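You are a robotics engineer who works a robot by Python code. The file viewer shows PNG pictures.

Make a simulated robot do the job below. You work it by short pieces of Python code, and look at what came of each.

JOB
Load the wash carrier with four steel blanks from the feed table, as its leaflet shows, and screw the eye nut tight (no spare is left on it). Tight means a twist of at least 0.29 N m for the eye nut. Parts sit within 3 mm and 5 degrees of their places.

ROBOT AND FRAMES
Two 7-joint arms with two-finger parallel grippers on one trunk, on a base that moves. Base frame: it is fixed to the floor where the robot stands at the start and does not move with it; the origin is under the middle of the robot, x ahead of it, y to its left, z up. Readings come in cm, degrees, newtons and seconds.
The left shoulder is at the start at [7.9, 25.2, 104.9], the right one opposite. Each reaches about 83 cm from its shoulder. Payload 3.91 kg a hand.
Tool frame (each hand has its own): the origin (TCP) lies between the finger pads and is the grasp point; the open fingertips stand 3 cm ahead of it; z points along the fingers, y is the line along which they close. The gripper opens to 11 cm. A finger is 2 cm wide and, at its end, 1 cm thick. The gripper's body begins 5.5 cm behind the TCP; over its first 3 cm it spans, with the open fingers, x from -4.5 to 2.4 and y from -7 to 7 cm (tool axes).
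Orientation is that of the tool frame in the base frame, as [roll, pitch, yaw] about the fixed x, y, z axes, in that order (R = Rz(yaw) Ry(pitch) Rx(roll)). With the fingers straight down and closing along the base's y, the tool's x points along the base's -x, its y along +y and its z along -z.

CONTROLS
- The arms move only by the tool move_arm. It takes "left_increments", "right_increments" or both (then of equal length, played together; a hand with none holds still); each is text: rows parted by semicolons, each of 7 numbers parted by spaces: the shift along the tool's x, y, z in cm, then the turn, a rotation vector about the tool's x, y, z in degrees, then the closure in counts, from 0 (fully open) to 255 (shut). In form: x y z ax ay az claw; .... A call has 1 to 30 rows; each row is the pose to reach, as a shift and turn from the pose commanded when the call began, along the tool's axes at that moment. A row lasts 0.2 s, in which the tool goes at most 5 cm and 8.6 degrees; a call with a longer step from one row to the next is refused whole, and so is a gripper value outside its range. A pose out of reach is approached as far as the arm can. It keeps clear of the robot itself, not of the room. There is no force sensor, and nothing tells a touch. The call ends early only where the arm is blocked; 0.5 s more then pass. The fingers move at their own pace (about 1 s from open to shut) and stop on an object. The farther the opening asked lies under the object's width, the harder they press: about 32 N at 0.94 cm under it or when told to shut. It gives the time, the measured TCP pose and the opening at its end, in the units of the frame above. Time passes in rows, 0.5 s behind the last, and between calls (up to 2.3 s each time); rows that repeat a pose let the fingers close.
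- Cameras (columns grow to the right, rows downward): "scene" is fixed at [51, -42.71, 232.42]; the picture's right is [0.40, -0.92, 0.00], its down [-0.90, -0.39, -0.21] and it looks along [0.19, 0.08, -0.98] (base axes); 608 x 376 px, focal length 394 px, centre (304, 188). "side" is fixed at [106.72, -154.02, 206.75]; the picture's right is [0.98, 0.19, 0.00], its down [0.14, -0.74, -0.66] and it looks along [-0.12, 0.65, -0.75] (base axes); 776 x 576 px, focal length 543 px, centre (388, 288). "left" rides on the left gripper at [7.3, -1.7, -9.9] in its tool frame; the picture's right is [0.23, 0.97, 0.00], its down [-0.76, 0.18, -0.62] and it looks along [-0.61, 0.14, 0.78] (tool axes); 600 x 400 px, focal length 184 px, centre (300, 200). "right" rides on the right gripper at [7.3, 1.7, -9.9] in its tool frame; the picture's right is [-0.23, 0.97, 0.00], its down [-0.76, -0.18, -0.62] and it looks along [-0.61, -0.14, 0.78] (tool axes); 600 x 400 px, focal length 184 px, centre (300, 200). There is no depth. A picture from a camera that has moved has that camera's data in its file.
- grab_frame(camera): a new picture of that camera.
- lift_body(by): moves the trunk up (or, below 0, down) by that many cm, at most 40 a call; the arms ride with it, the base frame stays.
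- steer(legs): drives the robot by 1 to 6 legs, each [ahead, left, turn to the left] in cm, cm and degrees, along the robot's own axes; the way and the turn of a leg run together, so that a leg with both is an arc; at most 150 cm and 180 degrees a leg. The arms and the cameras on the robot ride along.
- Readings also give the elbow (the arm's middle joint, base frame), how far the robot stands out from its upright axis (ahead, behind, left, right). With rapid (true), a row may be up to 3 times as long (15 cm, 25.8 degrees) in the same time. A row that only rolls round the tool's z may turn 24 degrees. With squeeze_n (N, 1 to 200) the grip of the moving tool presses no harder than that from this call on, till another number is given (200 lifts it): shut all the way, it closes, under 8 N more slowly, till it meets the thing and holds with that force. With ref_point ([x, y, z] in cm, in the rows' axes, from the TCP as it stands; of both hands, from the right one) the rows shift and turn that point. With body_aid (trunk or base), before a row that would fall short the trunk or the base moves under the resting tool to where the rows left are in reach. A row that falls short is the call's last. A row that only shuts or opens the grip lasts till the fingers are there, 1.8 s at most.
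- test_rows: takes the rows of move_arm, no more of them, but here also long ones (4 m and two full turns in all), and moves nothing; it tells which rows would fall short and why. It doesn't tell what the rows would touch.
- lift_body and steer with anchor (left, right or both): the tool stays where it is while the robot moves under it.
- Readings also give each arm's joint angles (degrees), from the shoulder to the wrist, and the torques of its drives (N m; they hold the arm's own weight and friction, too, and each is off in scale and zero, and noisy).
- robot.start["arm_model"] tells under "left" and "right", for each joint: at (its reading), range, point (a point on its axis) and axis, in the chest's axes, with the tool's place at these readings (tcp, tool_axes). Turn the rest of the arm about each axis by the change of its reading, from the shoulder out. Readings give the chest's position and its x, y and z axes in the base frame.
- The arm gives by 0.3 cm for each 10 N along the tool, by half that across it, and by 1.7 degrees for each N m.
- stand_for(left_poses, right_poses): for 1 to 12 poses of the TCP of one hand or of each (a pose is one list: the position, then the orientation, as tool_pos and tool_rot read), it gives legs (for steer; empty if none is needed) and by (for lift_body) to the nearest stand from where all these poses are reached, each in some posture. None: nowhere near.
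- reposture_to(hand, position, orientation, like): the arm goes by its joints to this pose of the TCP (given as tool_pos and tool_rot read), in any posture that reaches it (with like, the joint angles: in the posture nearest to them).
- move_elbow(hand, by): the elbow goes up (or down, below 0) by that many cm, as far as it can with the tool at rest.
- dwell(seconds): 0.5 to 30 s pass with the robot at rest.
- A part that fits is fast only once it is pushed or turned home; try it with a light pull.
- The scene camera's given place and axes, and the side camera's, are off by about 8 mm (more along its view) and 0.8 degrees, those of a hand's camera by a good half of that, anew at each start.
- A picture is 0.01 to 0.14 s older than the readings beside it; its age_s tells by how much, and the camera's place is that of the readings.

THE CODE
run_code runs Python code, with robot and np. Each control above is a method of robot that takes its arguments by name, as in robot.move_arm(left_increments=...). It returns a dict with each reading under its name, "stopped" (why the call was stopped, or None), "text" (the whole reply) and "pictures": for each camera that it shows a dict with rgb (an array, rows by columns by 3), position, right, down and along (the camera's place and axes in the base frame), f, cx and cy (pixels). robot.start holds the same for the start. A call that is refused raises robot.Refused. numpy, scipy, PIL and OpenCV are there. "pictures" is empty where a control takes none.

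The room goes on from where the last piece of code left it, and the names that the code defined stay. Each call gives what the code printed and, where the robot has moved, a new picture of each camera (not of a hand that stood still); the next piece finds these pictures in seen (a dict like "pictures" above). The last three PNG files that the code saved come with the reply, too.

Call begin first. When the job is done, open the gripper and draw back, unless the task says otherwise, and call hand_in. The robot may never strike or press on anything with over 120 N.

Request:
begin()

```text
The code runs in /workdir/runs/start0.
clock: 0.0
left_tool_pos: [41.79, 45.93, 100.93]
left_tool_rot: [-180.0, 0.0, -179.9]
left_opening: 10.98
left_joint angles: [25.8, 112.4, 17.2, 108.3, 114.0, -91.5, 23.4]
left_joint torques: [9.37, 13.03, 7.44, -3.13, 0.12, -0.02, 0.03]
left_elbow: [12.69, 55.71, 118.17]
right_tool_pos: [33.32, -35.51, 107.1]
right_tool_rot: [179.9, 0.0, -180.0]
right_opening: 11.0
right_joint angles: [39.7, 119.2, 21.1, 125.7, -50.2, 93.3, -139.2]
right_joint torques: [8.53, 7.79, 6.07, -7.31, 0.08, -0.03, -0.12]
right_elbow: [8.5, -53.75, 122.46]
trunk travel left (down, up): [-31.1, 20.3]
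robot x, y, heading: [-0.1, 0.17, -0.0]
stands out: [46.5, 31.4, 63.2, 61.8]
chest position: [6.28, 0.05, 106.02]
chest axes: [[0.8386, 0.0, -0.5447], [0.0, 1.0, 0.0], [0.5447, 0.0, 0.8386]]
at 0 s; pictures: scene, right, left, side
```

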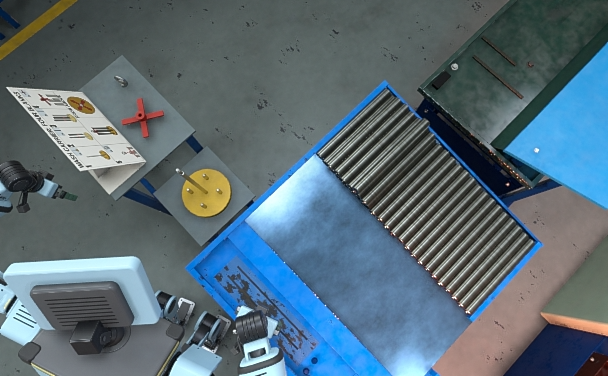

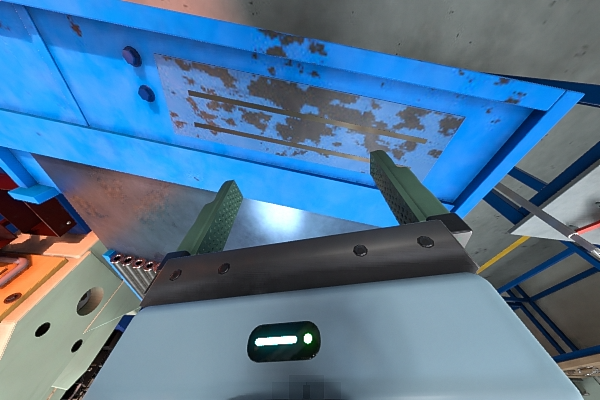

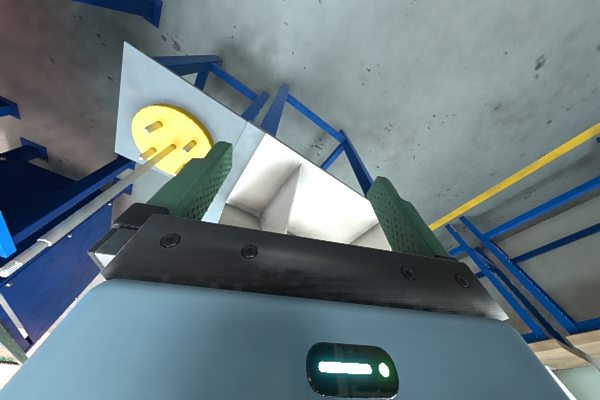

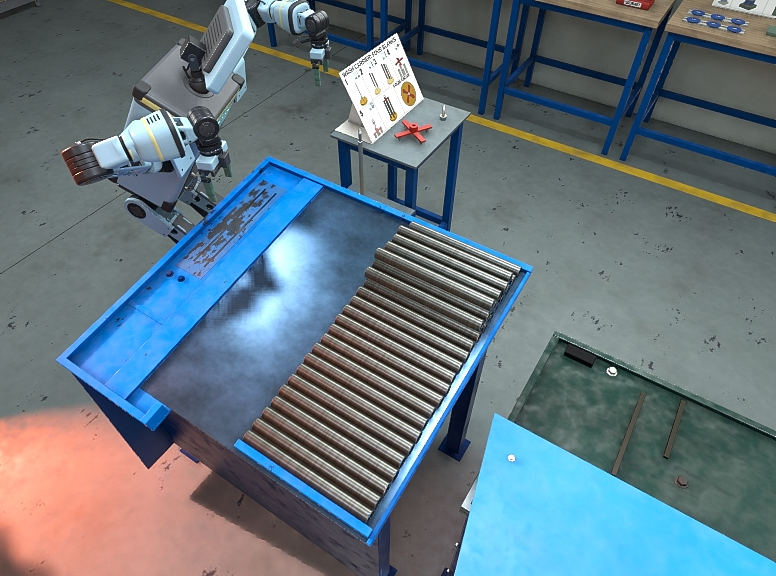

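```python
from PIL import Image
import numpy as np, cv2
print(robot.start.keys())
P=robot.start['pictures']
for k,v in P.items():
    print(k,{a:(b if a!='rgb' else b.shape) for a,b in v.items()})
def crop(p,box,s,name):
    im=Image.fromarray(p['rgb'].astype(np.uint8)).crop(box)
    im=im.resize((int(im.width*s),int(im.height*s)),Image.LANCZOS); im.save(name)
crop(P['scene'],(0,40,270,260),4.5,'a.png')
crop(P['side'],(320,20,480,230),5,'b.png')
print(robot.start['arm_model'])
```

```text
dict_keys(['stopped', 'text', 'clock', 'left_tool_pos', 'left_tool_rot', 'left_opening', 'left_joint angles', 'left_joint torques', 'left_elbow', 'right_tool_pos', 'right_tool_rot', 'right_opening', 'right_joint angles', 'right_joint torques', 'right_elbow', 'trunk travel left (down, up)', 'robot x, y, heading', 'stands out', 'chest position', 'chest axes', 'pictures', 'arm_model'])
scene {'position': array([ 51.  , -42.71, 232.42]), 'right': array([ 0.4021, -0.9156,  0.    ]), 'down': array([-0.8959, -0.3934, -0.2064]), 'along': array([ 0.1889,  0.083 , -0.9785]), 'f': 394.1, 'cx': 304.0, 'cy': 188.0, 'age_s': 0.044, 'rgb': (376, 608, 3)}
right {'position': array([ 25.98, -33.68, 116.81]), 'right': array([0.2265, 0.974 , 0.001 ]), 'down': array([ 0.7615, -0.1777,  0.6234]), 'along': array([ 0.6074, -0.1405, -0.7818]), 'f': 184.5, 'cx': 300.0, 'cy': 200.0, 'age_s': 0.015, 'rgb': (400, 600, 3)}
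left {'position': array([ 34.24,  44.19, 110.95]), 'right': array([-0.2258,  0.9741, -0.0031]), 'down': array([0.7606, 0.1783, 0.6242]), 'along': array([ 0.6086,  0.1385, -0.7813]), 'f': 184.5, 'cx': 300.0, 'cy': 200.0, 'age_s': 0.045, 'rgb': (400, 600, 3)}
side {'position': array([ 106.72, -154.02,  206.75]), 'right': array([0.9821, 0.1884, 0.    ]), 'down': array([ 0.1414, -0.7371, -0.6608]), 'along': array([-0.1245,  0.649 , -0.7506]), 'f': 543.4, 'cx': 388.0, 'cy': 288.0, 'age_s': 0.043, 'rgb': (576, 776, 3)}
{'left': {'at': [25.81, 112.4, 17.25, 108.27, 114.02, -91.5, 23.43], 'range': [[-66.0, 170.0], [-23.0, 147.0], [-147.0, 147.0], [2.0, 144.0], [-164.0, 164.0], [-115.0, 115.0], [-172.0, 172.0]], 'point': [[2.0, 18.2, 0.0], [2.0, 25.2, 0.0], [0.34, 34.43, 3.42], [-1.3, 55.63, 13.4], [6.34, 54.25, 20.13], [22.12, 45.96, 31.03], [25.11, 45.96, 26.42]], 'axis': [[0.0, -1.0, 0.0], [0.9002, 0.0, 0.4355], [0.1659, -0.9245, -0.343], [0.6514, 0.3639, -0.6658], [-0.7551, 0.3971, -0.5217], [-0.3332, -0.9177, -0.2163], [-0.5447, 0.0001, 0.8386]], 'slides': [False, False, False, False, False, False, False], 'tcp': [32.47, 45.96, 15.1], 'tool_axes': [[-0.8386, -0.0005, -0.5447], [-0.0003, 1.0, -0.0003], [0.5447, -0.0001, -0.8386]]}, 'right': {'at': [39.68, 119.24, 21.12, 125.72, -50.17, 93.34, -139.22], 'range': [[-66.0, 170.0], [-23.0, 147.0], [-147.0, 147.0], [2.0, 144.0], [-164.0, 164.0], [-115.0, 115.0], [-172.0, 172.0]], 'point': [[2.0, -18.2, 0.0], [2.0, -25.2, 0.0], [-1.11, -33.91, 3.75], [-6.83, -53.71, 15.02], [-0.76, -49.12, 21.93], [11.81, -35.49, 31.56], [14.81, -35.49, 26.94]], 'axis': [[0.0, -1.0, 0.0], [-0.7696, 0.0, -0.6385], [-0.3119, -0.8726, 0.3759], [-0.797, 0.4556, 0.3964], [0.602, 0.6523, 0.4606], [-0.5479, 0.757, -0.356], [0.5449, 0.0, -0.8385]], 'slides':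 [False, False, False, False, False, False, False], 'tcp': [22.16, -35.49, 15.62], 'tool_axes': [[-0.8385, -0.0003, -0.5449], [-0.0003, 1.0, -0.0002], [0.5449, 0.0, -0.8385]]}}
at 0 s; pictures: a.png, b.png
```

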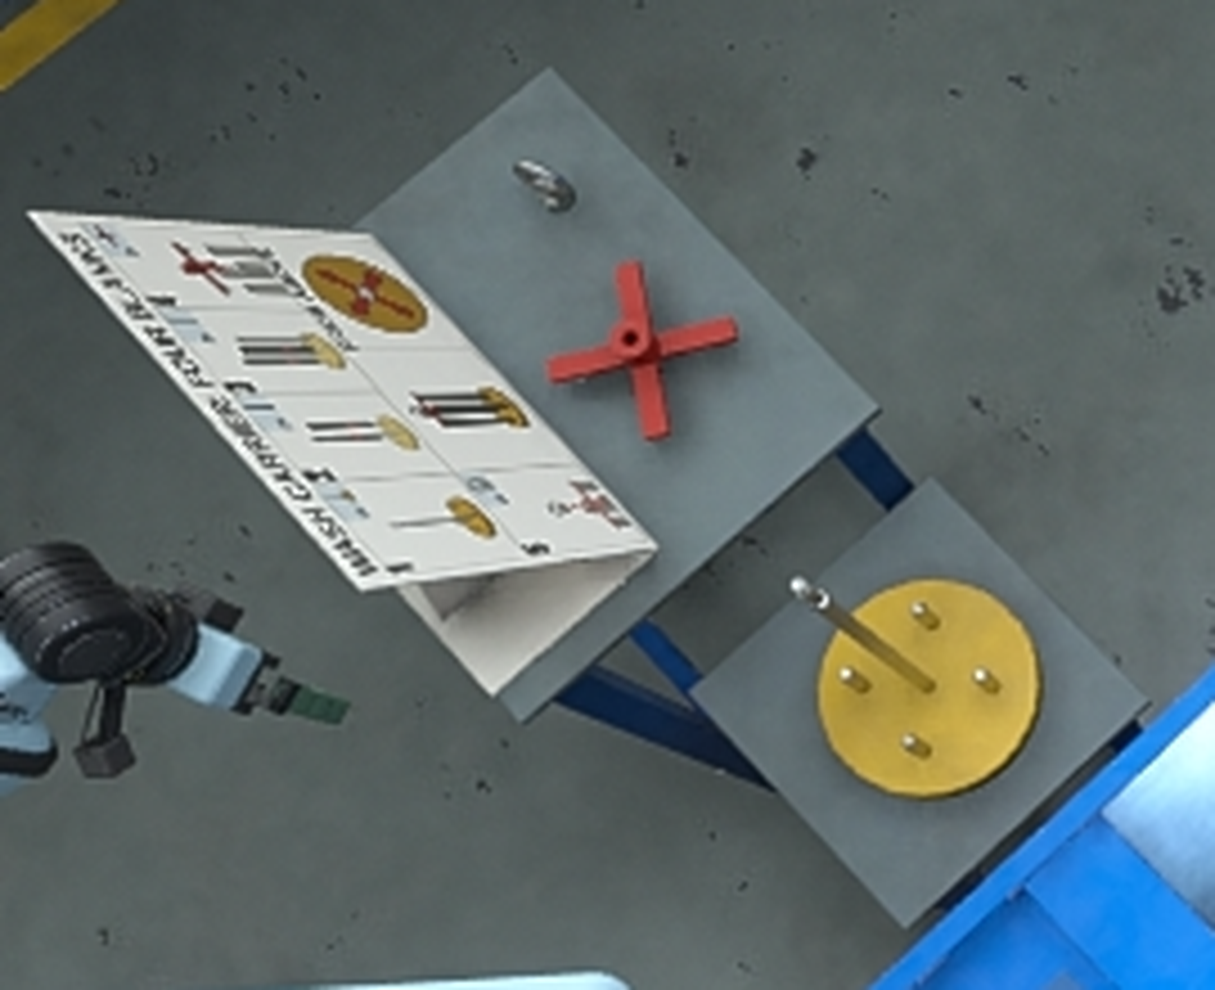

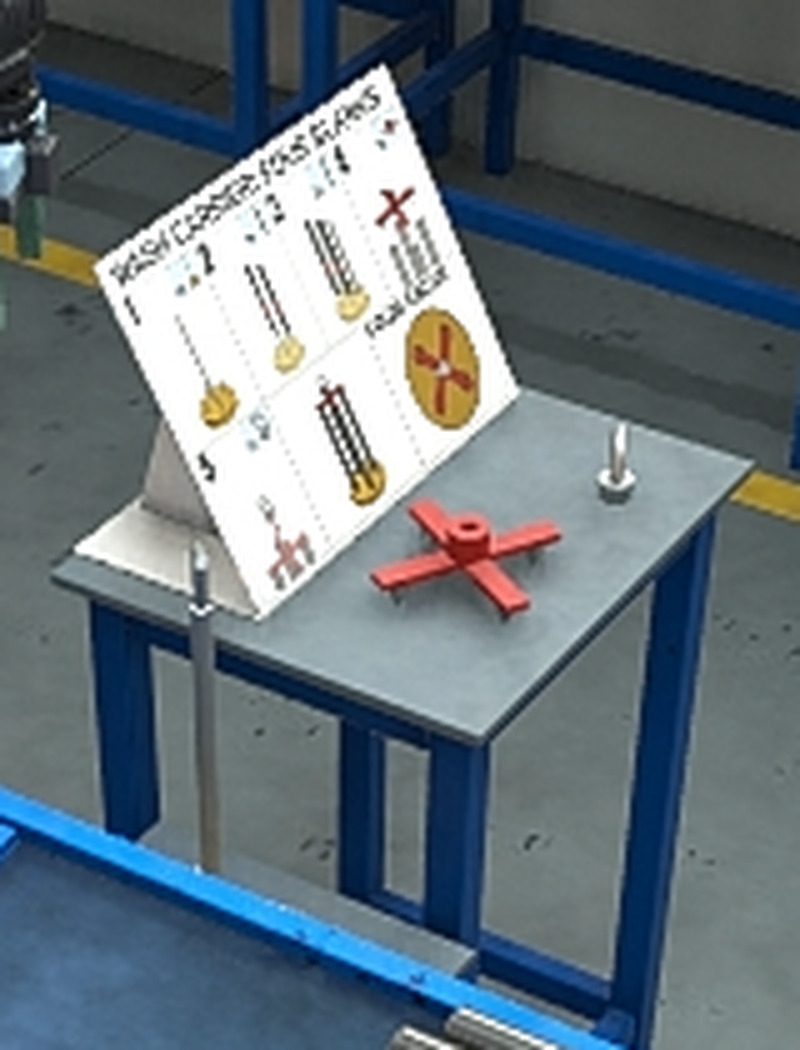

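```python
def ray(p,u,v):
    d=np.array(p['along'])+np.array(p['right'])*(u-p['cx'])/p['f']+np.array(p['down'])*(v-p['cy'])/p['f']
    return np.array(p['position'],float),d/np.linalg.norm(d)
def tri(obs):
    A=np.zeros((3,3));b=np.zeros(3);R=[]
    for p,u,v in obs:
        o,d=ray(p,u,v);M=np.eye(3)-np.outer(d,d);A+=M;b+=M@o;R.append((o,M))
    x=np.linalg.solve(A,b)
    return x.round(2),[round(float(np.linalg.norm(M@(x-o))),2) for o,M in R]
def onz(p,u,v,z):
    o,d=ray(p,u,v);return (o+d*(z-o[2])/d[2])
def proj(p,X):
    d=np.array(X,float)-np.array(p['position']);z=d@np.array(p['along'])
    return np.stack([p['cx']+p['f']*(d@np.array(p['right']))/z,p['cy']+p['f']*(d@np.array(p['down']))/z],-1)
S=P['scene'];D=P['side']
def t2(a,b): return tri([(S,a[0]/4.5,a[1]/4.5+40),(D,b[0]/5+320,b[1]/5+20)])
for n,a,b in [('rodtip',(797,583),(198,540)),('rodsh',(822,598),(202,608)),('hub',(631,338),(468,525)),('c1',(878,412),(483,738)),('c2',(550,68),(753,463)),('c3',(522,720),(52,575)),('leafTL',(360,590),(96,270)),('leafTR',(28,212),(386,65)),('leafBL',(657,547),(258,615)),('leafBR',(372,233),(520,392)),('nut',(560,195),(616,487)),('lowc',(932,478),(478,955))]:
    print(n,t2(a,b))
for n,a,b in [('ft1',(386,81),(532,267)),('ft2',(187,268),(269,157)),('ft3',(542,243),(370,542)),('bl0 near',(318,155),(411,224)),('bl0 far',(387,88),(520,268)),('bl_last near',(467,313),(245,435)),('bl_last far',(533,243),(367,518))]:
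    print(n,tri([(S,*a),(D,*b)]))
crop(S,(290,70,560,340),4,'a.png')
crop(D,(220,190,550,550),3.2,'b.png')
```

```text
rodtip (array([64.79, 11.68, 99.22]), [0.16, 0.16])
rodsh (array([64.99, 11.44, 93.82]), [0.23, 0.23])
hub (array([80.22, 41.72, 83.98]), [0.4, 0.4])
c1 (array([84.53, 21.11, 78.06]), [0.01, 0.01])
c2 (array([102.17,  64.89,  78.64]), [0.53, 0.53])
c3 (array([45.95, 36.57, 78.3 ]), [0.37, 0.37])
leafTL (array([ 50.66,  39.29, 104.07]), [0.19, 0.19])
leafTR (array([ 66.51,  78.02, 104.53]), [0.33, 0.33])
leafBL (array([64.52, 32.65, 79.38]), [0.45, 0.45])
leafBR (array([80.49, 71.14, 79.59]), [0.49, 0.49])
nut (array([90.89, 57.06, 79.58]), [0.45, 0.45])
lowc (array([85.07, 21.94, 55.36]), [0.19, 0.19])
ft1 (array([126.85, -42.9 ,  96.22]), [0.29, 0.29])
ft2 (array([35.98, -5.62, 94.99]), [0.13, 0.13])
ft3 (array([  96.12, -119.69,   84.58]), [0.12, 0.12])
bl0 near (array([ 90.43, -30.91,  95.52]), [0.2, 0.2])
bl0 far (array([123.7 , -44.36,  96.86]), [0.57, 0.57])
bl_last near (array([  61.32, -101.83,   85.19]), [0.34, 0.34])
bl_last far (array([  94.44, -115.64,   86.37]), [0.33, 0.33])
at 0 s; pictures: a.png, b.png
```

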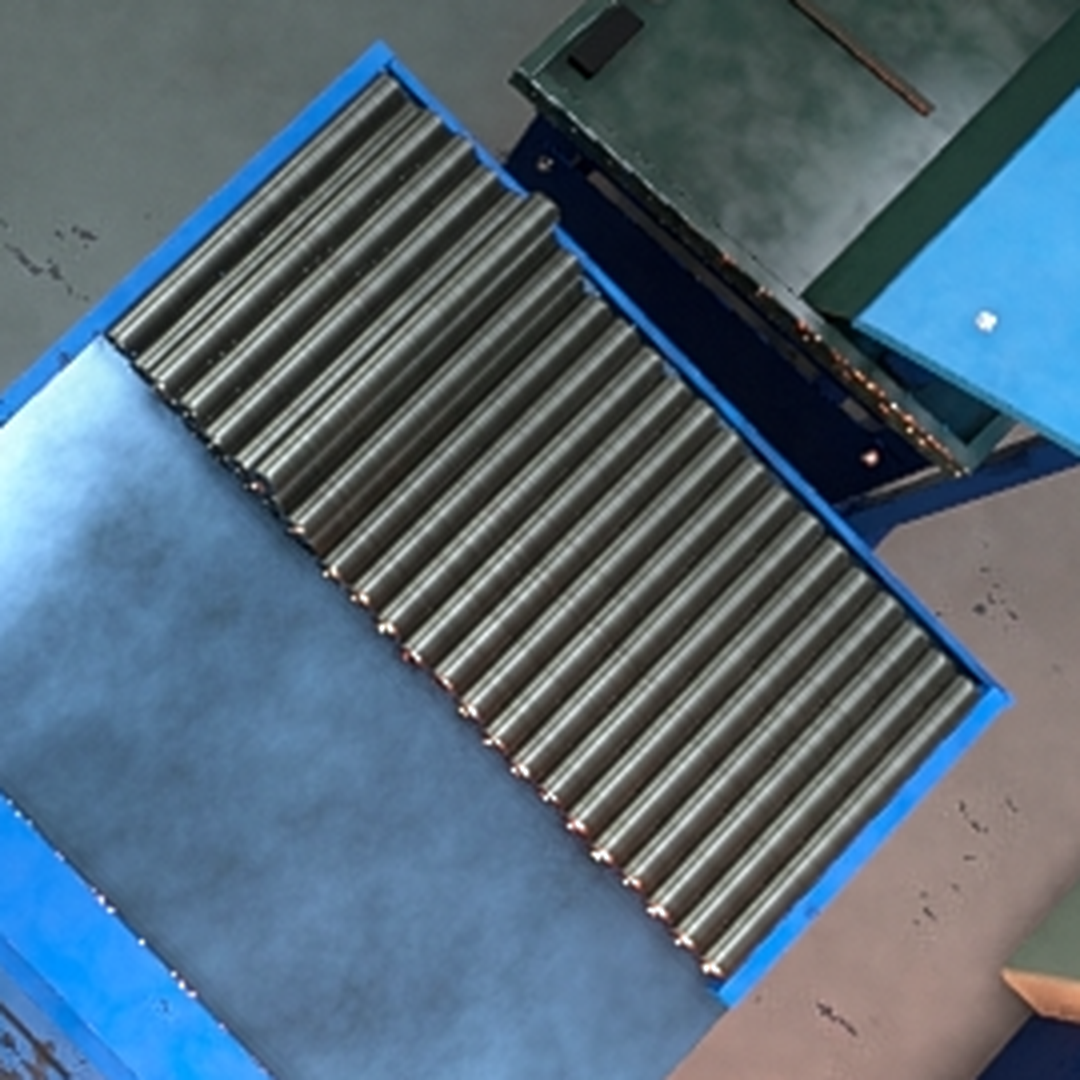

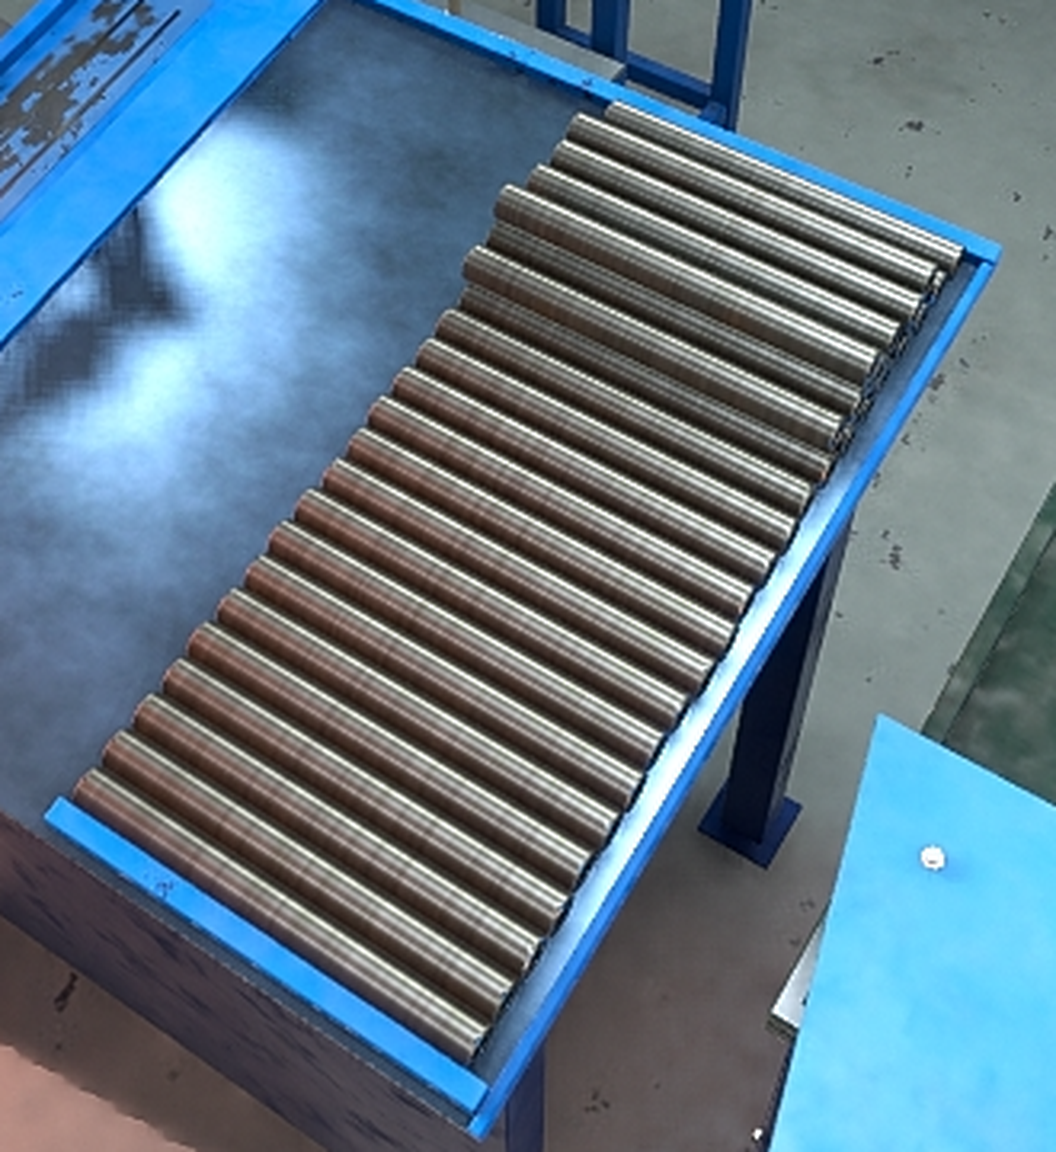

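```python
th=np.radians(-22.0)
U=np.array([np.cos(th),np.sin(th),0]);V=np.array([-np.sin(th),np.cos(th),0]);Z=np.array([0,0,1.])
def W(u,v,z): return u*U+v*V+z*Z
def uv(X): X=np.array(X,float);return np.array([X@U,X@V,X[2]]).round(2)
def ortho(p,z,ur,vr,s,name=None,grid=20):
    us=np.arange(ur[0],ur[1],1/s);vs=np.arange(vr[1],vr[0],-1/s)
    uu,vv=np.meshgrid(us,vs)
    X=uu[...,None]*U+vv[...,None]*V+z*Z
    q=proj(p,X).astype(np.float32)
    dz=(X-np.array(p['position']))@np.array(p['along'])
    q[dz<=0]=-10
    im=cv2.remap(p['rgb'].astype(np.uint8),q[...,0]-.5,q[...,1]-.5,cv2.INTER_CUBIC)
    im=np.ascontiguousarray(im)
    if grid:
        for u in np.arange(np.ceil(ur[0]/grid)*grid,ur[1],grid):
            x=int((u-ur[0])*s);cv2.line(im,(x,0),(x,12),(255,255,0),1);cv2.putText(im,'%g'%u,(x+2,22),0,.4,(255,255,0),1)
            for v in np.arange(np.ceil(vr[0]/grid)*grid,vr[1],grid):
                cv2.circle(im,(x,int((vr[1]-v)*s)),1,(255,255,0),-1)
        for v in np.arange(np.ceil(vr[0]/grid)*grid,vr[1],grid):
            y=int((vr[1]-v)*s);cv2.line(im,(0,y),(12,y),(255,255,0),1);cv2.putText(im,'%g'%v,(14,y+4),0,.4,(255,255,0),1)
    if name: Image.fromarray(im).save(name)
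    return im
ortho(D,0,(-150,300),(-100,330),2.3,'a.png')
ortho(S,0,(-100,260),(-150,220),2.5,'b.png')
crop(D,(200,0,776,260),2.3,'c.png')
```

```text
at 0 s; pictures: a.png, b.png, c.png
```

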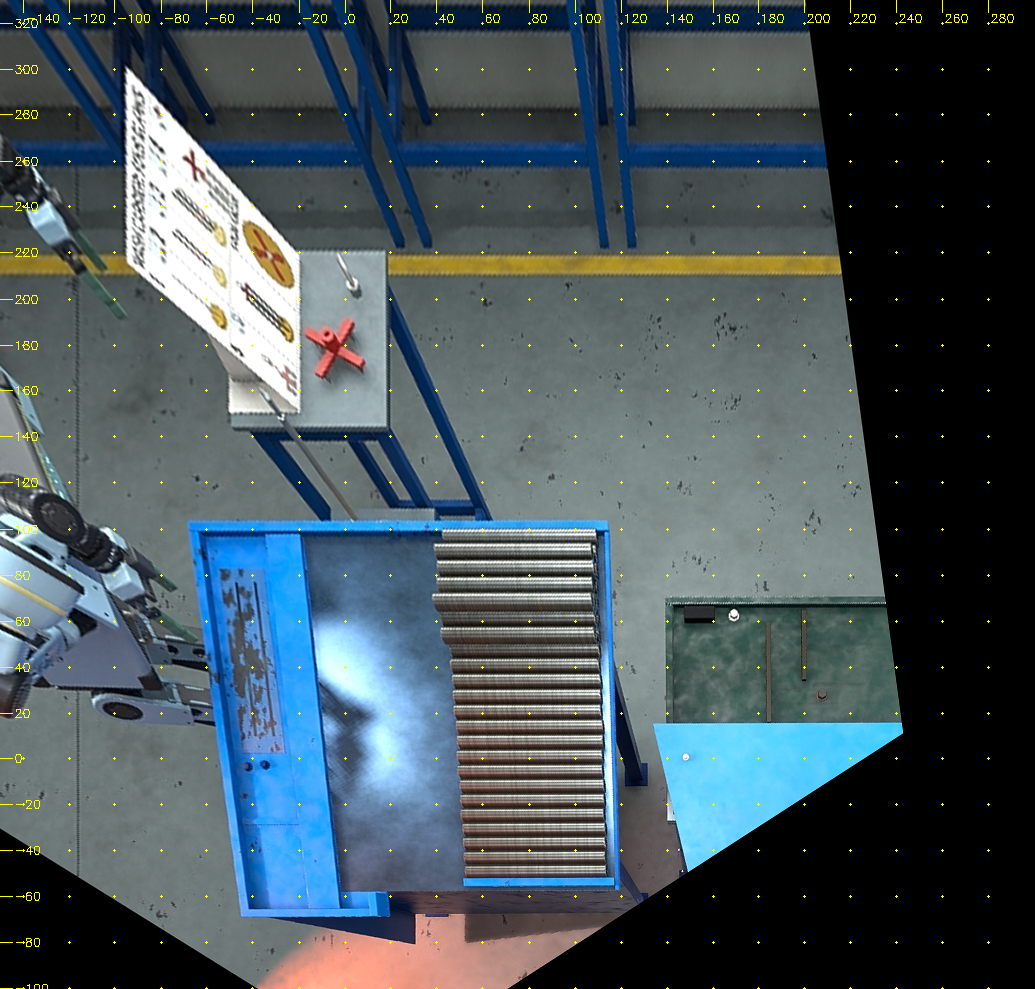

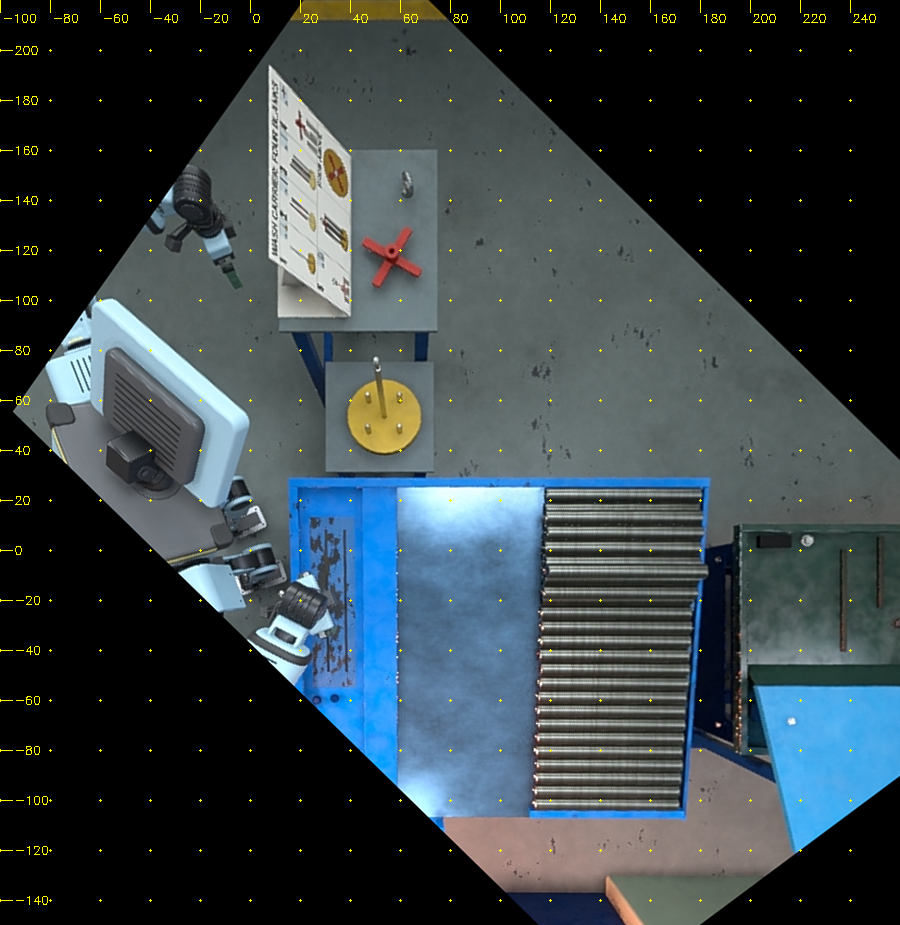

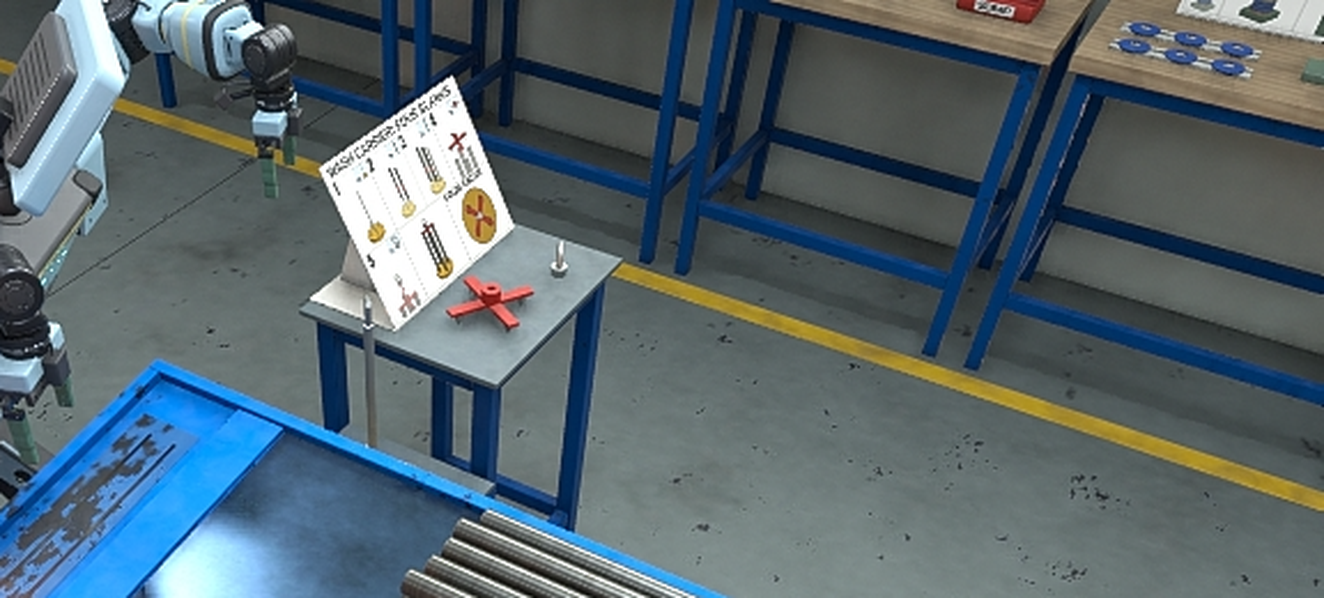

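```python
from scipy.spatial.transform import Rotation as Rot, Slerp
ST=dict(robot.start)
CL={'left':0,'right':0}
def upd(r):
    for k,v in r.items():
        if k not in('pictures',): ST[k]=v
    if r.get('stopped'): print('STOPPED:',r['stopped'])
    return r
def pose(h):
    return np.array(ST[h+'_tool_pos'],float),Rot.from_euler('xyz',ST[h+'_tool_rot'],degrees=True).as_matrix()
def eul(Rm): return [float(x) for x in Rot.from_matrix(Rm).as_euler('xyz',degrees=True)]
B=np.stack([U,V,Z],1)
def d2w(d): d=np.array(d,float);return B@d/np.linalg.norm(d)
def ori(z,y=None,x=None):
    # directions given in the u,v,z frame
    z=d2w(z)
    if y is not None:
        y=d2w(y);y=y-z*(y@z);y/=np.linalg.norm(y);x=np.cross(y,z)
    else:
        x=d2w(x);x=x-z*(x@z);x/=np.linalg.norm(x);y=np.cross(z,x)
    return np.stack([x,y,z],1)
def status(hs=('left','right')):
    x,y,h=ST['robot x, y, heading']
    print('t',ST['clock'],'robot uv',uv([x,y,0])[:2],'head_uv',round(h+22,2),'trunk',ST['trunk travel left (down, up)'],'out',ST['stands out'],'chest',uv(ST['chest position']))
    for h in hs:
        p,Rm=pose(h)
        print(h,'p',uv(p),'x',(B.T@Rm[:,0]).round(3),'y',(B.T@Rm[:,1]).round(3),'z',(B.T@Rm[:,2]).round(3),'open',ST[h+'_opening'],'\n   q',ST[h+'_joint angles'],'tq',ST[h+'_joint torques'],'elbow',uv(ST[h+'_elbow']))
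def drive(u,v,hd,**kw):
    # straight legs: first the turn on the spot is separate
    x,y,h=ST['robot x, y, heading']
    d=W(u,v,0)[:2]-np.array([x,y]);c,s=np.cos(np.radians(h)),np.sin(np.radians(h))
    a,l=c*d[0]+s*d[1],-s*d[0]+c*d[1]
    t=((hd-22-h)+180)%360-180
    legs=[]
    n=int(np.ceil(np.hypot(a,l)/149))
    if np.hypot(a,l)>0.3: legs+=[[float(a/n),float(l/n),0.0]]*n
    if abs(t)>0.3: legs.append([0.0,0.0,float(t)])
    if legs: return upd(robot.steer(legs=legs,**kw))
upd(robot.lift_body(by=18));status()
drive(-50,10,22);status()
```

```text
t 2.8 robot uv [-0.15  0.12] head_uv 22.0 trunk [-49.1, 2.3] out [46.4, 28.0, 60.4, 60.7] chest [  0.47   0.16 124.17]
left p [ 21.4   58.14 118.91] x [-0.927 -0.376  0.002] y [-0.376  0.927 -0.   ] z [-0.002 -0.001 -1.   ] open 10.98 
   q [-8.2, 122.2, 20.9, 97.7, 119.3, -83.1, 17.7] tq [12.56, 11.16, 7.42, -3.89, 0.17, -0.13, -0.04] elbow [ -9.09  53.25 140.27]
right p [ 44.33 -20.28 124.87] x [-0.927 -0.375  0.   ] y [-0.375  0.927  0.003] z [-0.001  0.003 -1.   ] open 11.0 
   q [4.4, 122.0, 29.1, 117.5, -53.5, 90.2, -141.7] tq [12.17, 6.86, 6.96, -6.24, 0.08, 0.07, -0.08] elbow [ 26.76 -45.95 141.87]
t 6.0 robot uv [-49.15  10.12] head_uv 21.9 trunk [-49.0, 2.4] out [46.4, 28.0, 60.3, 60.8] chest [-49.08  10.07 124.09]
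left p [-28.07  68.19 118.87] x [-0.927 -0.376 -0.002] y [-0.376  0.927 -0.   ] z [ 0.002  0.001 -1.   ] open 10.98 
   q [-8.0, 122.1, 20.9, 97.7, 119.2, -83.1, 17.7] tq [12.23, 11.52, 7.64, -3.88, 0.25, -0.11, 0.0] elbow [-58.65  63.33 139.95]
right p [ -5.26 -10.5  125.07] x [-0.927 -0.375 -0.002] y [-0.375  0.927  0.003] z [ 0.     0.004 -1.   ] open 11.0 
   q [4.6, 121.9, 29.1, 117.5, -53.5, 90.2, -141.6] tq [12.35, 7.14, 7.17, -7.15, 0.15, 0.15, -0.1] elbow [-22.65 -35.93 141.93]
at 6 s; pictures: scene, right, left, side
```

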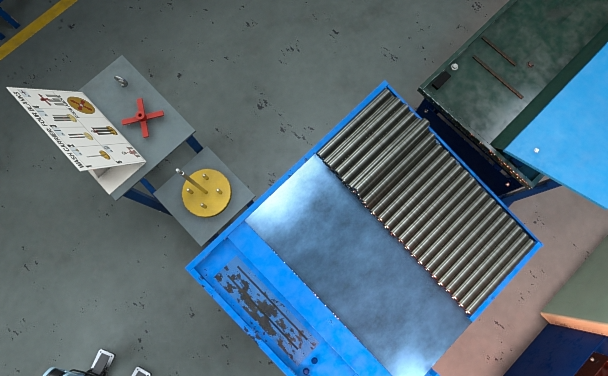

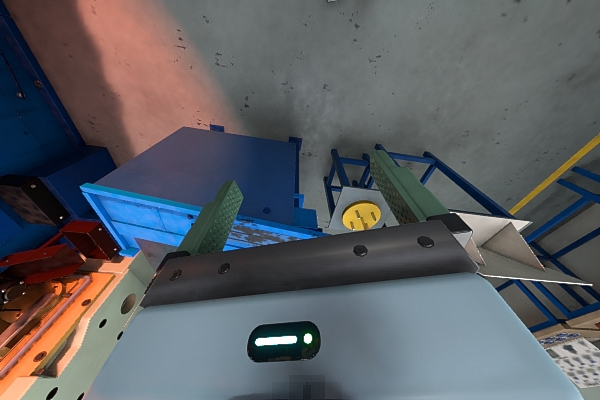

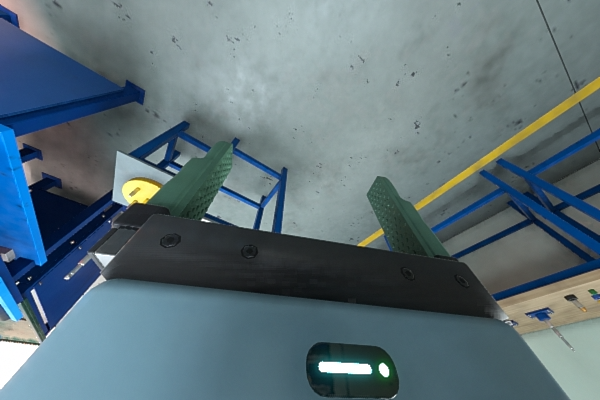

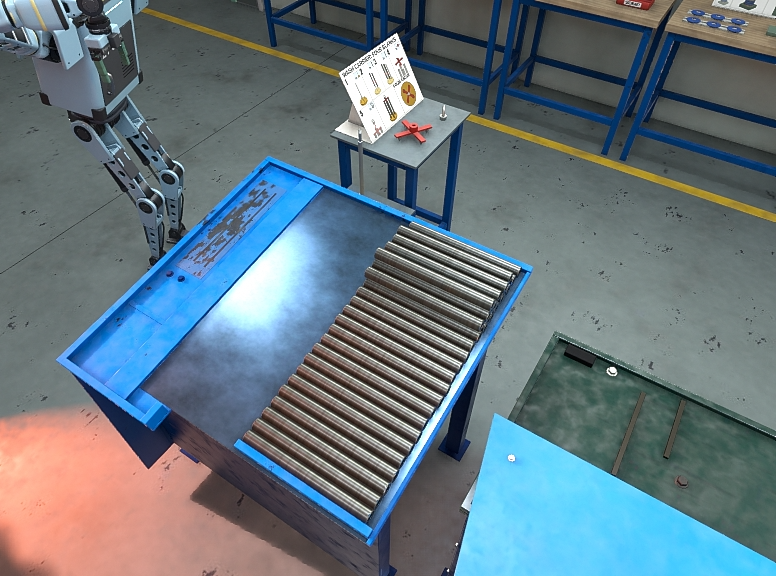

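```python
drive(-50,120,-90);status()
drive(-30,160,-90);status()
```

```text
t 19.8 robot uv [-50.15 119.11] head_uv -90.8 trunk [-49.0, 2.4] out [46.3, 28.0, 60.4, 60.8] chest [-50.45 118.84 124.09]
left p [ -5.19  76.87 119.02] x [ 0.016  1.    -0.002] y [ 1.    -0.016  0.   ] z [-0.    -0.002 -1.   ] open 10.98 
   q [-8.0, 122.2, 21.0, 97.7, 119.2, -83.2, 17.7] tq [12.7, 10.71, 6.96, -3.93, 0.15, -0.02, -0.01] elbow [  2.1 106.7 140.3]
right p [-86.38  86.46 125.03] x [ 0.016  1.    -0.003] y [ 1.    -0.016  0.002] z [ 0.002 -0.004 -1.   ] open 11.0 
   q [4.7, 121.9, 29.1, 117.5, -53.5, 90.2, -141.6] tq [11.38, 7.61, 6.42, -6.83, 0.07, 0.03, -0.06] elbow [-102.99  112.31  142.02]
t 23.0 robot uv [-30.4  160.32] head_uv -90.8 trunk [-49.0, 2.4] out [46.2, 28.0, 60.4, 60.7] chest [-30.28 159.9  124.11]
left p [ 15.26 118.01 119.05] x [ 0.009  1.    -0.003] y [ 1.    -0.009 -0.   ] z [-0.    -0.003 -1.   ] open 10.98 
   q [-7.9, 122.1, 20.9, 97.7, 119.2, -83.1, 17.7] tq [11.96, 11.52, 7.83, -3.41, 0.2, 0.0, -0.01] elbow [ 22.21 148.26 140.06]
right p [-66.25 127.26 125.03] x [ 0.01   1.    -0.003] y [ 1.    -0.01   0.005] z [ 0.005 -0.004 -1.   ] open 11.0 
   q [4.6, 121.9, 29.1, 117.5, -53.5, 90.2, -141.7] tq [11.28, 7.22, 6.74, -6.36, -0.01, -0.11, -0.03] elbow [-83.1  152.96 141.99]
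at 23 s; pictures: scene, right, left, side
```

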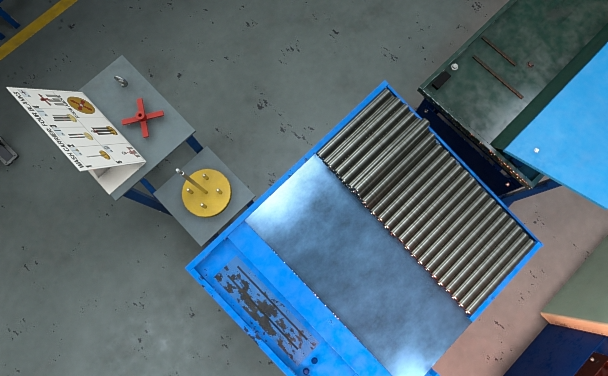

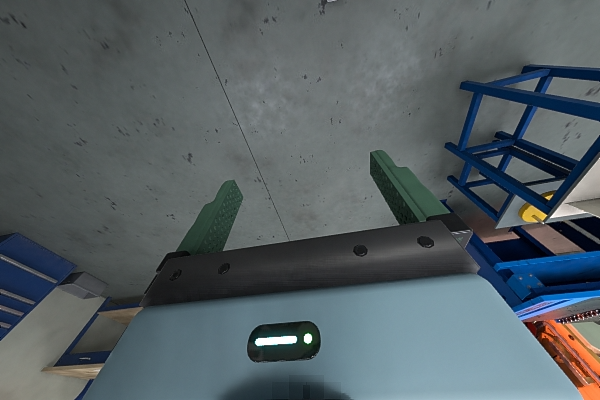

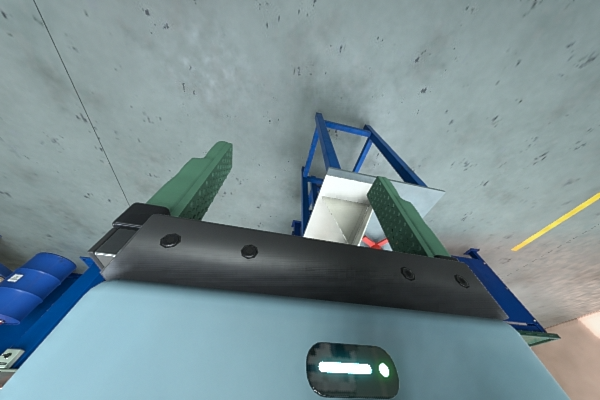

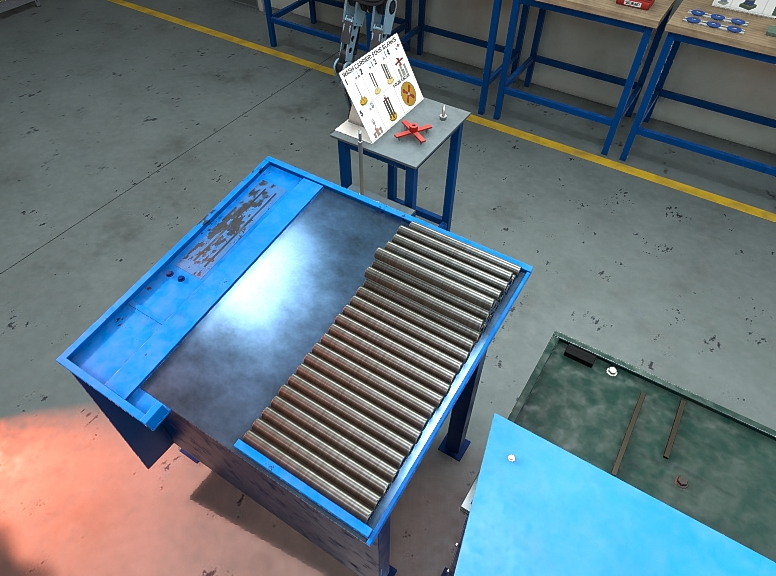

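```python
drive(130,160,-90);status(())
drive(135,85,-180);status()
```

```text
t 37.9 robot uv [131.11 158.55] head_uv -91.0 trunk [-49.0, 2.4] out [46.3, 28.0, 60.4, 60.7] chest [131.27 158.43 124.15]
t 45.5 robot uv [134.76  84.52] head_uv 180.6 trunk [-49.0, 2.4] out [46.3, 28.0, 60.4, 60.8] chest [134.23  84.54 124.13]
left p [ 93.58  38.05 119.01] x [ 1.     0.01  -0.002] y [ 0.01 -1.    0.  ] z [-0.002 -0.    -1.   ] open 10.98 
   q [-8.0, 122.2, 21.0, 97.7, 119.2, -83.2, 17.7] tq [12.59, 10.46, 7.43, -3.6, 0.13, 0.03, 0.03] elbow [123.69  31.68 140.01]
right p [100.87 119.65 125.06] x [ 1.     0.012 -0.003] y [ 0.012 -1.     0.003] z [-0.003 -0.004 -1.   ] open 11.0 
   q [4.7, 121.9, 29.1, 117.5, -53.5, 90.2, -141.6] tq [11.69, 8.06, 6.7, -6.79, 0.1, 0.06, -0.03] elbow [126.16 136.93 142.07]
at 46 s; pictures: scene, right, left, side
```

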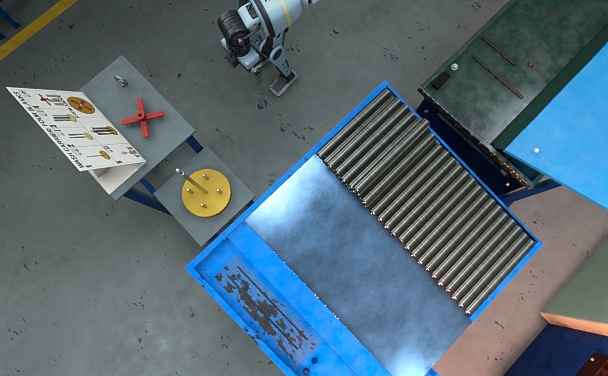

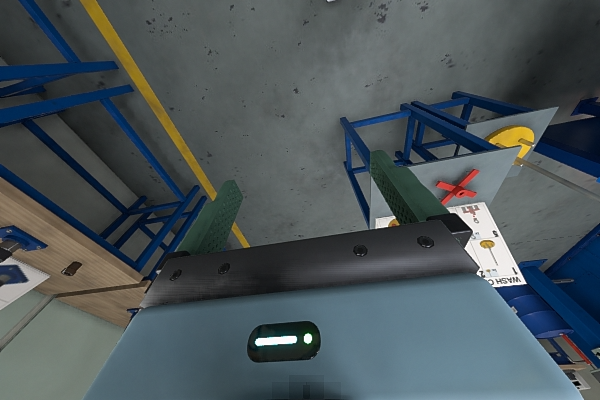

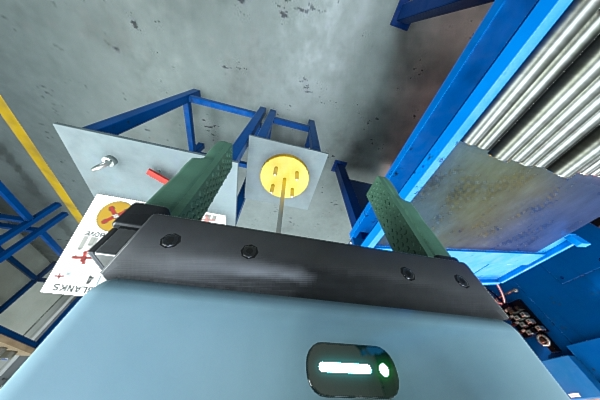

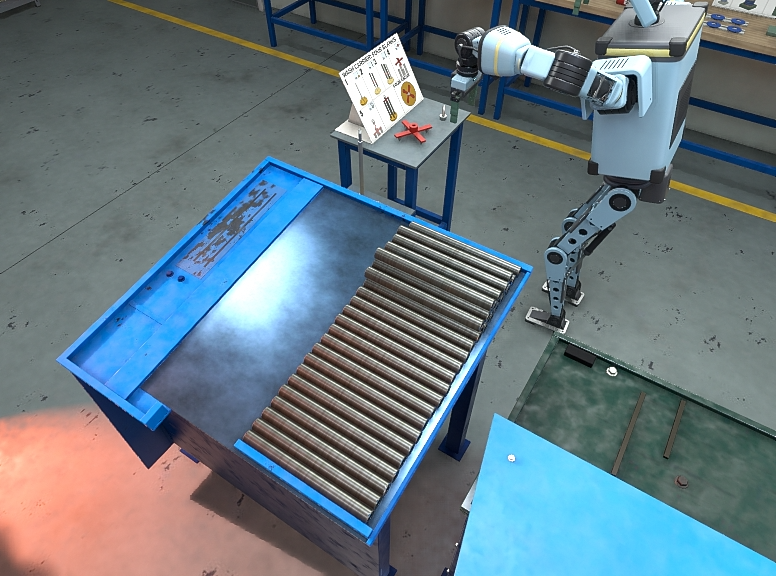

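```python
CAMP={'left':np.array([7.3,-1.7,-9.9]),'right':np.array([7.3,1.7,-9.9])}
def mkrows(h,way,claw,step=3.5,astep=7.0,ease=True):
    p0,R0=pose(h);rows=[];pa,Ra=p0,R0
    for pb,Rb in way:
        pb=np.array(pb,float)
        rv=Rot.from_matrix(Ra.T@Rb).as_rotvec()
        n=max(1,int(np.ceil(max(np.linalg.norm(pb-pa)/step,np.degrees(np.linalg.norm(rv))/astep))))
        for i in range(1,n+1):
            t=i/n
            rows.append((pa+(pb-pa)*t,Ra@Rot.from_rotvec(rv*t).as_matrix()))
        pa,Ra=pb,Rb
    return rows
def totext(h,rows,claw):
    p0,R0=pose(h);out=[]
    for p,Rm in rows:
        d=R0.T@(p-p0);rv=Rot.from_matrix(R0.T@Rm).as_rotvec(degrees=True)
        out.append(' '.join('%.3f'%x for x in [*d,*rv])+' %d'%claw)
    return '; '.join(out)
def path(h,way,claw=None,step=3.5,astep=7.0,**kw):
    if claw is not None: CL[h]=claw
    rows=mkrows(h,way,CL[h],step,astep)
    r=None
    while rows:
        p0,R0=pose(h);n=0
        while n<min(30,len(rows)) and np.degrees(Rot.from_matrix(R0.T@rows[n][1]).magnitude())<150: n+=1
        ch,rows=rows[:n],rows[n:]
        r=upd(robot.move_arm(**{h+'_increments':totext(h,ch,CL[h])},**kw))
        p,Rm=pose(h)
        e=np.linalg.norm(p-ch[-1][0]);ea=np.degrees(Rot.from_matrix(Rm.T@ch[-1][1]).magnitude())
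        if r['stopped'] or e>1.5 or ea>5:
            print('OFF',round(e,2),round(ea,1),r['text'][:400]);r['bad']=True;return r
    r['bad']=False
    return r
def go(h,p,Rm=None,**kw):
    if Rm is None: Rm=pose(h)[1]
    return path(h,[(p,Rm)],**kw)
def test(h,way):
    rows=mkrows(h,way,0,step=12,astep=20)
    r=robot.test_rows(**{h+'_increments':totext(h,rows,CL[h])});print(r['text'])
    return r
def grip(h,claw,n=1,**kw):
    CL[h]=claw
    return upd(robot.move_arm(**{h+'_increments':'; '.join(['0 0 0 0 0 0 %d'%claw]*n)},**kw))
def snap(c):
    r=robot.grab_frame(camera=c);upd(r);return r['pictures'][c]
def tcp_for_cam(h,cam,Rm): return np.array(cam)-Rm@CAMP[h]
def pitchori(hd,pitch,flip=False):
    # fingers heading hd (uv degrees), pitch below horizontal; camera under (or over if flip)
    a,b=np.radians(hd),np.radians(pitch)
    z=np.array([np.cos(a)*np.cos(b),np.sin(a)*np.cos(b),-np.sin(b)])
    y=np.array([-np.sin(a),np.cos(a),0])*(-1 if flip else 1)
    return ori(z,y=y)
def rectify(p,O,ex,ey,w,hh,s,name=None):
    a,b=np.meshgrid(np.arange(0,w,1/s),np.arange(0,hh,1/s))
    X=np.array(O)+a[...,None]*ex+b[...,None]*ey
    q=proj(p,X).astype(np.float32)
    im=cv2.remap(p['rgb'].astype(np.uint8),q[...,0]-.5,q[...,1]-.5,cv2.INTER_CUBIC)
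    if name: Image.fromarray(im).save(name)
    return im
drive(110,70,180);status(())
Rm=pitchori(180,52)
tp=tcp_for_cam('right',W(63,76,106),Rm);print(uv(tp))
test('right',[(tp+W(8,0,10),Rm),(tp,Rm)])
```

```text
t 47.9 robot uv [109.66  69.68] head_uv 180.3 trunk [-49.0, 2.4] out [46.4, 28.0, 60.5, 60.7] chest [109.42  69.53 124.15]
[ 51.15  77.7  102.69]
right hand would fall short: row 3, 4, 5 (row 3: joint 1, 2 at its end (1 is at the shoulder); short by 3.1 cm and 3.0 degrees; another posture of the arm reaches the last pose; with body_aid the robot looks for a place from which the rows are in reach)
at 48 s; pictures: scene, right, left, side
```

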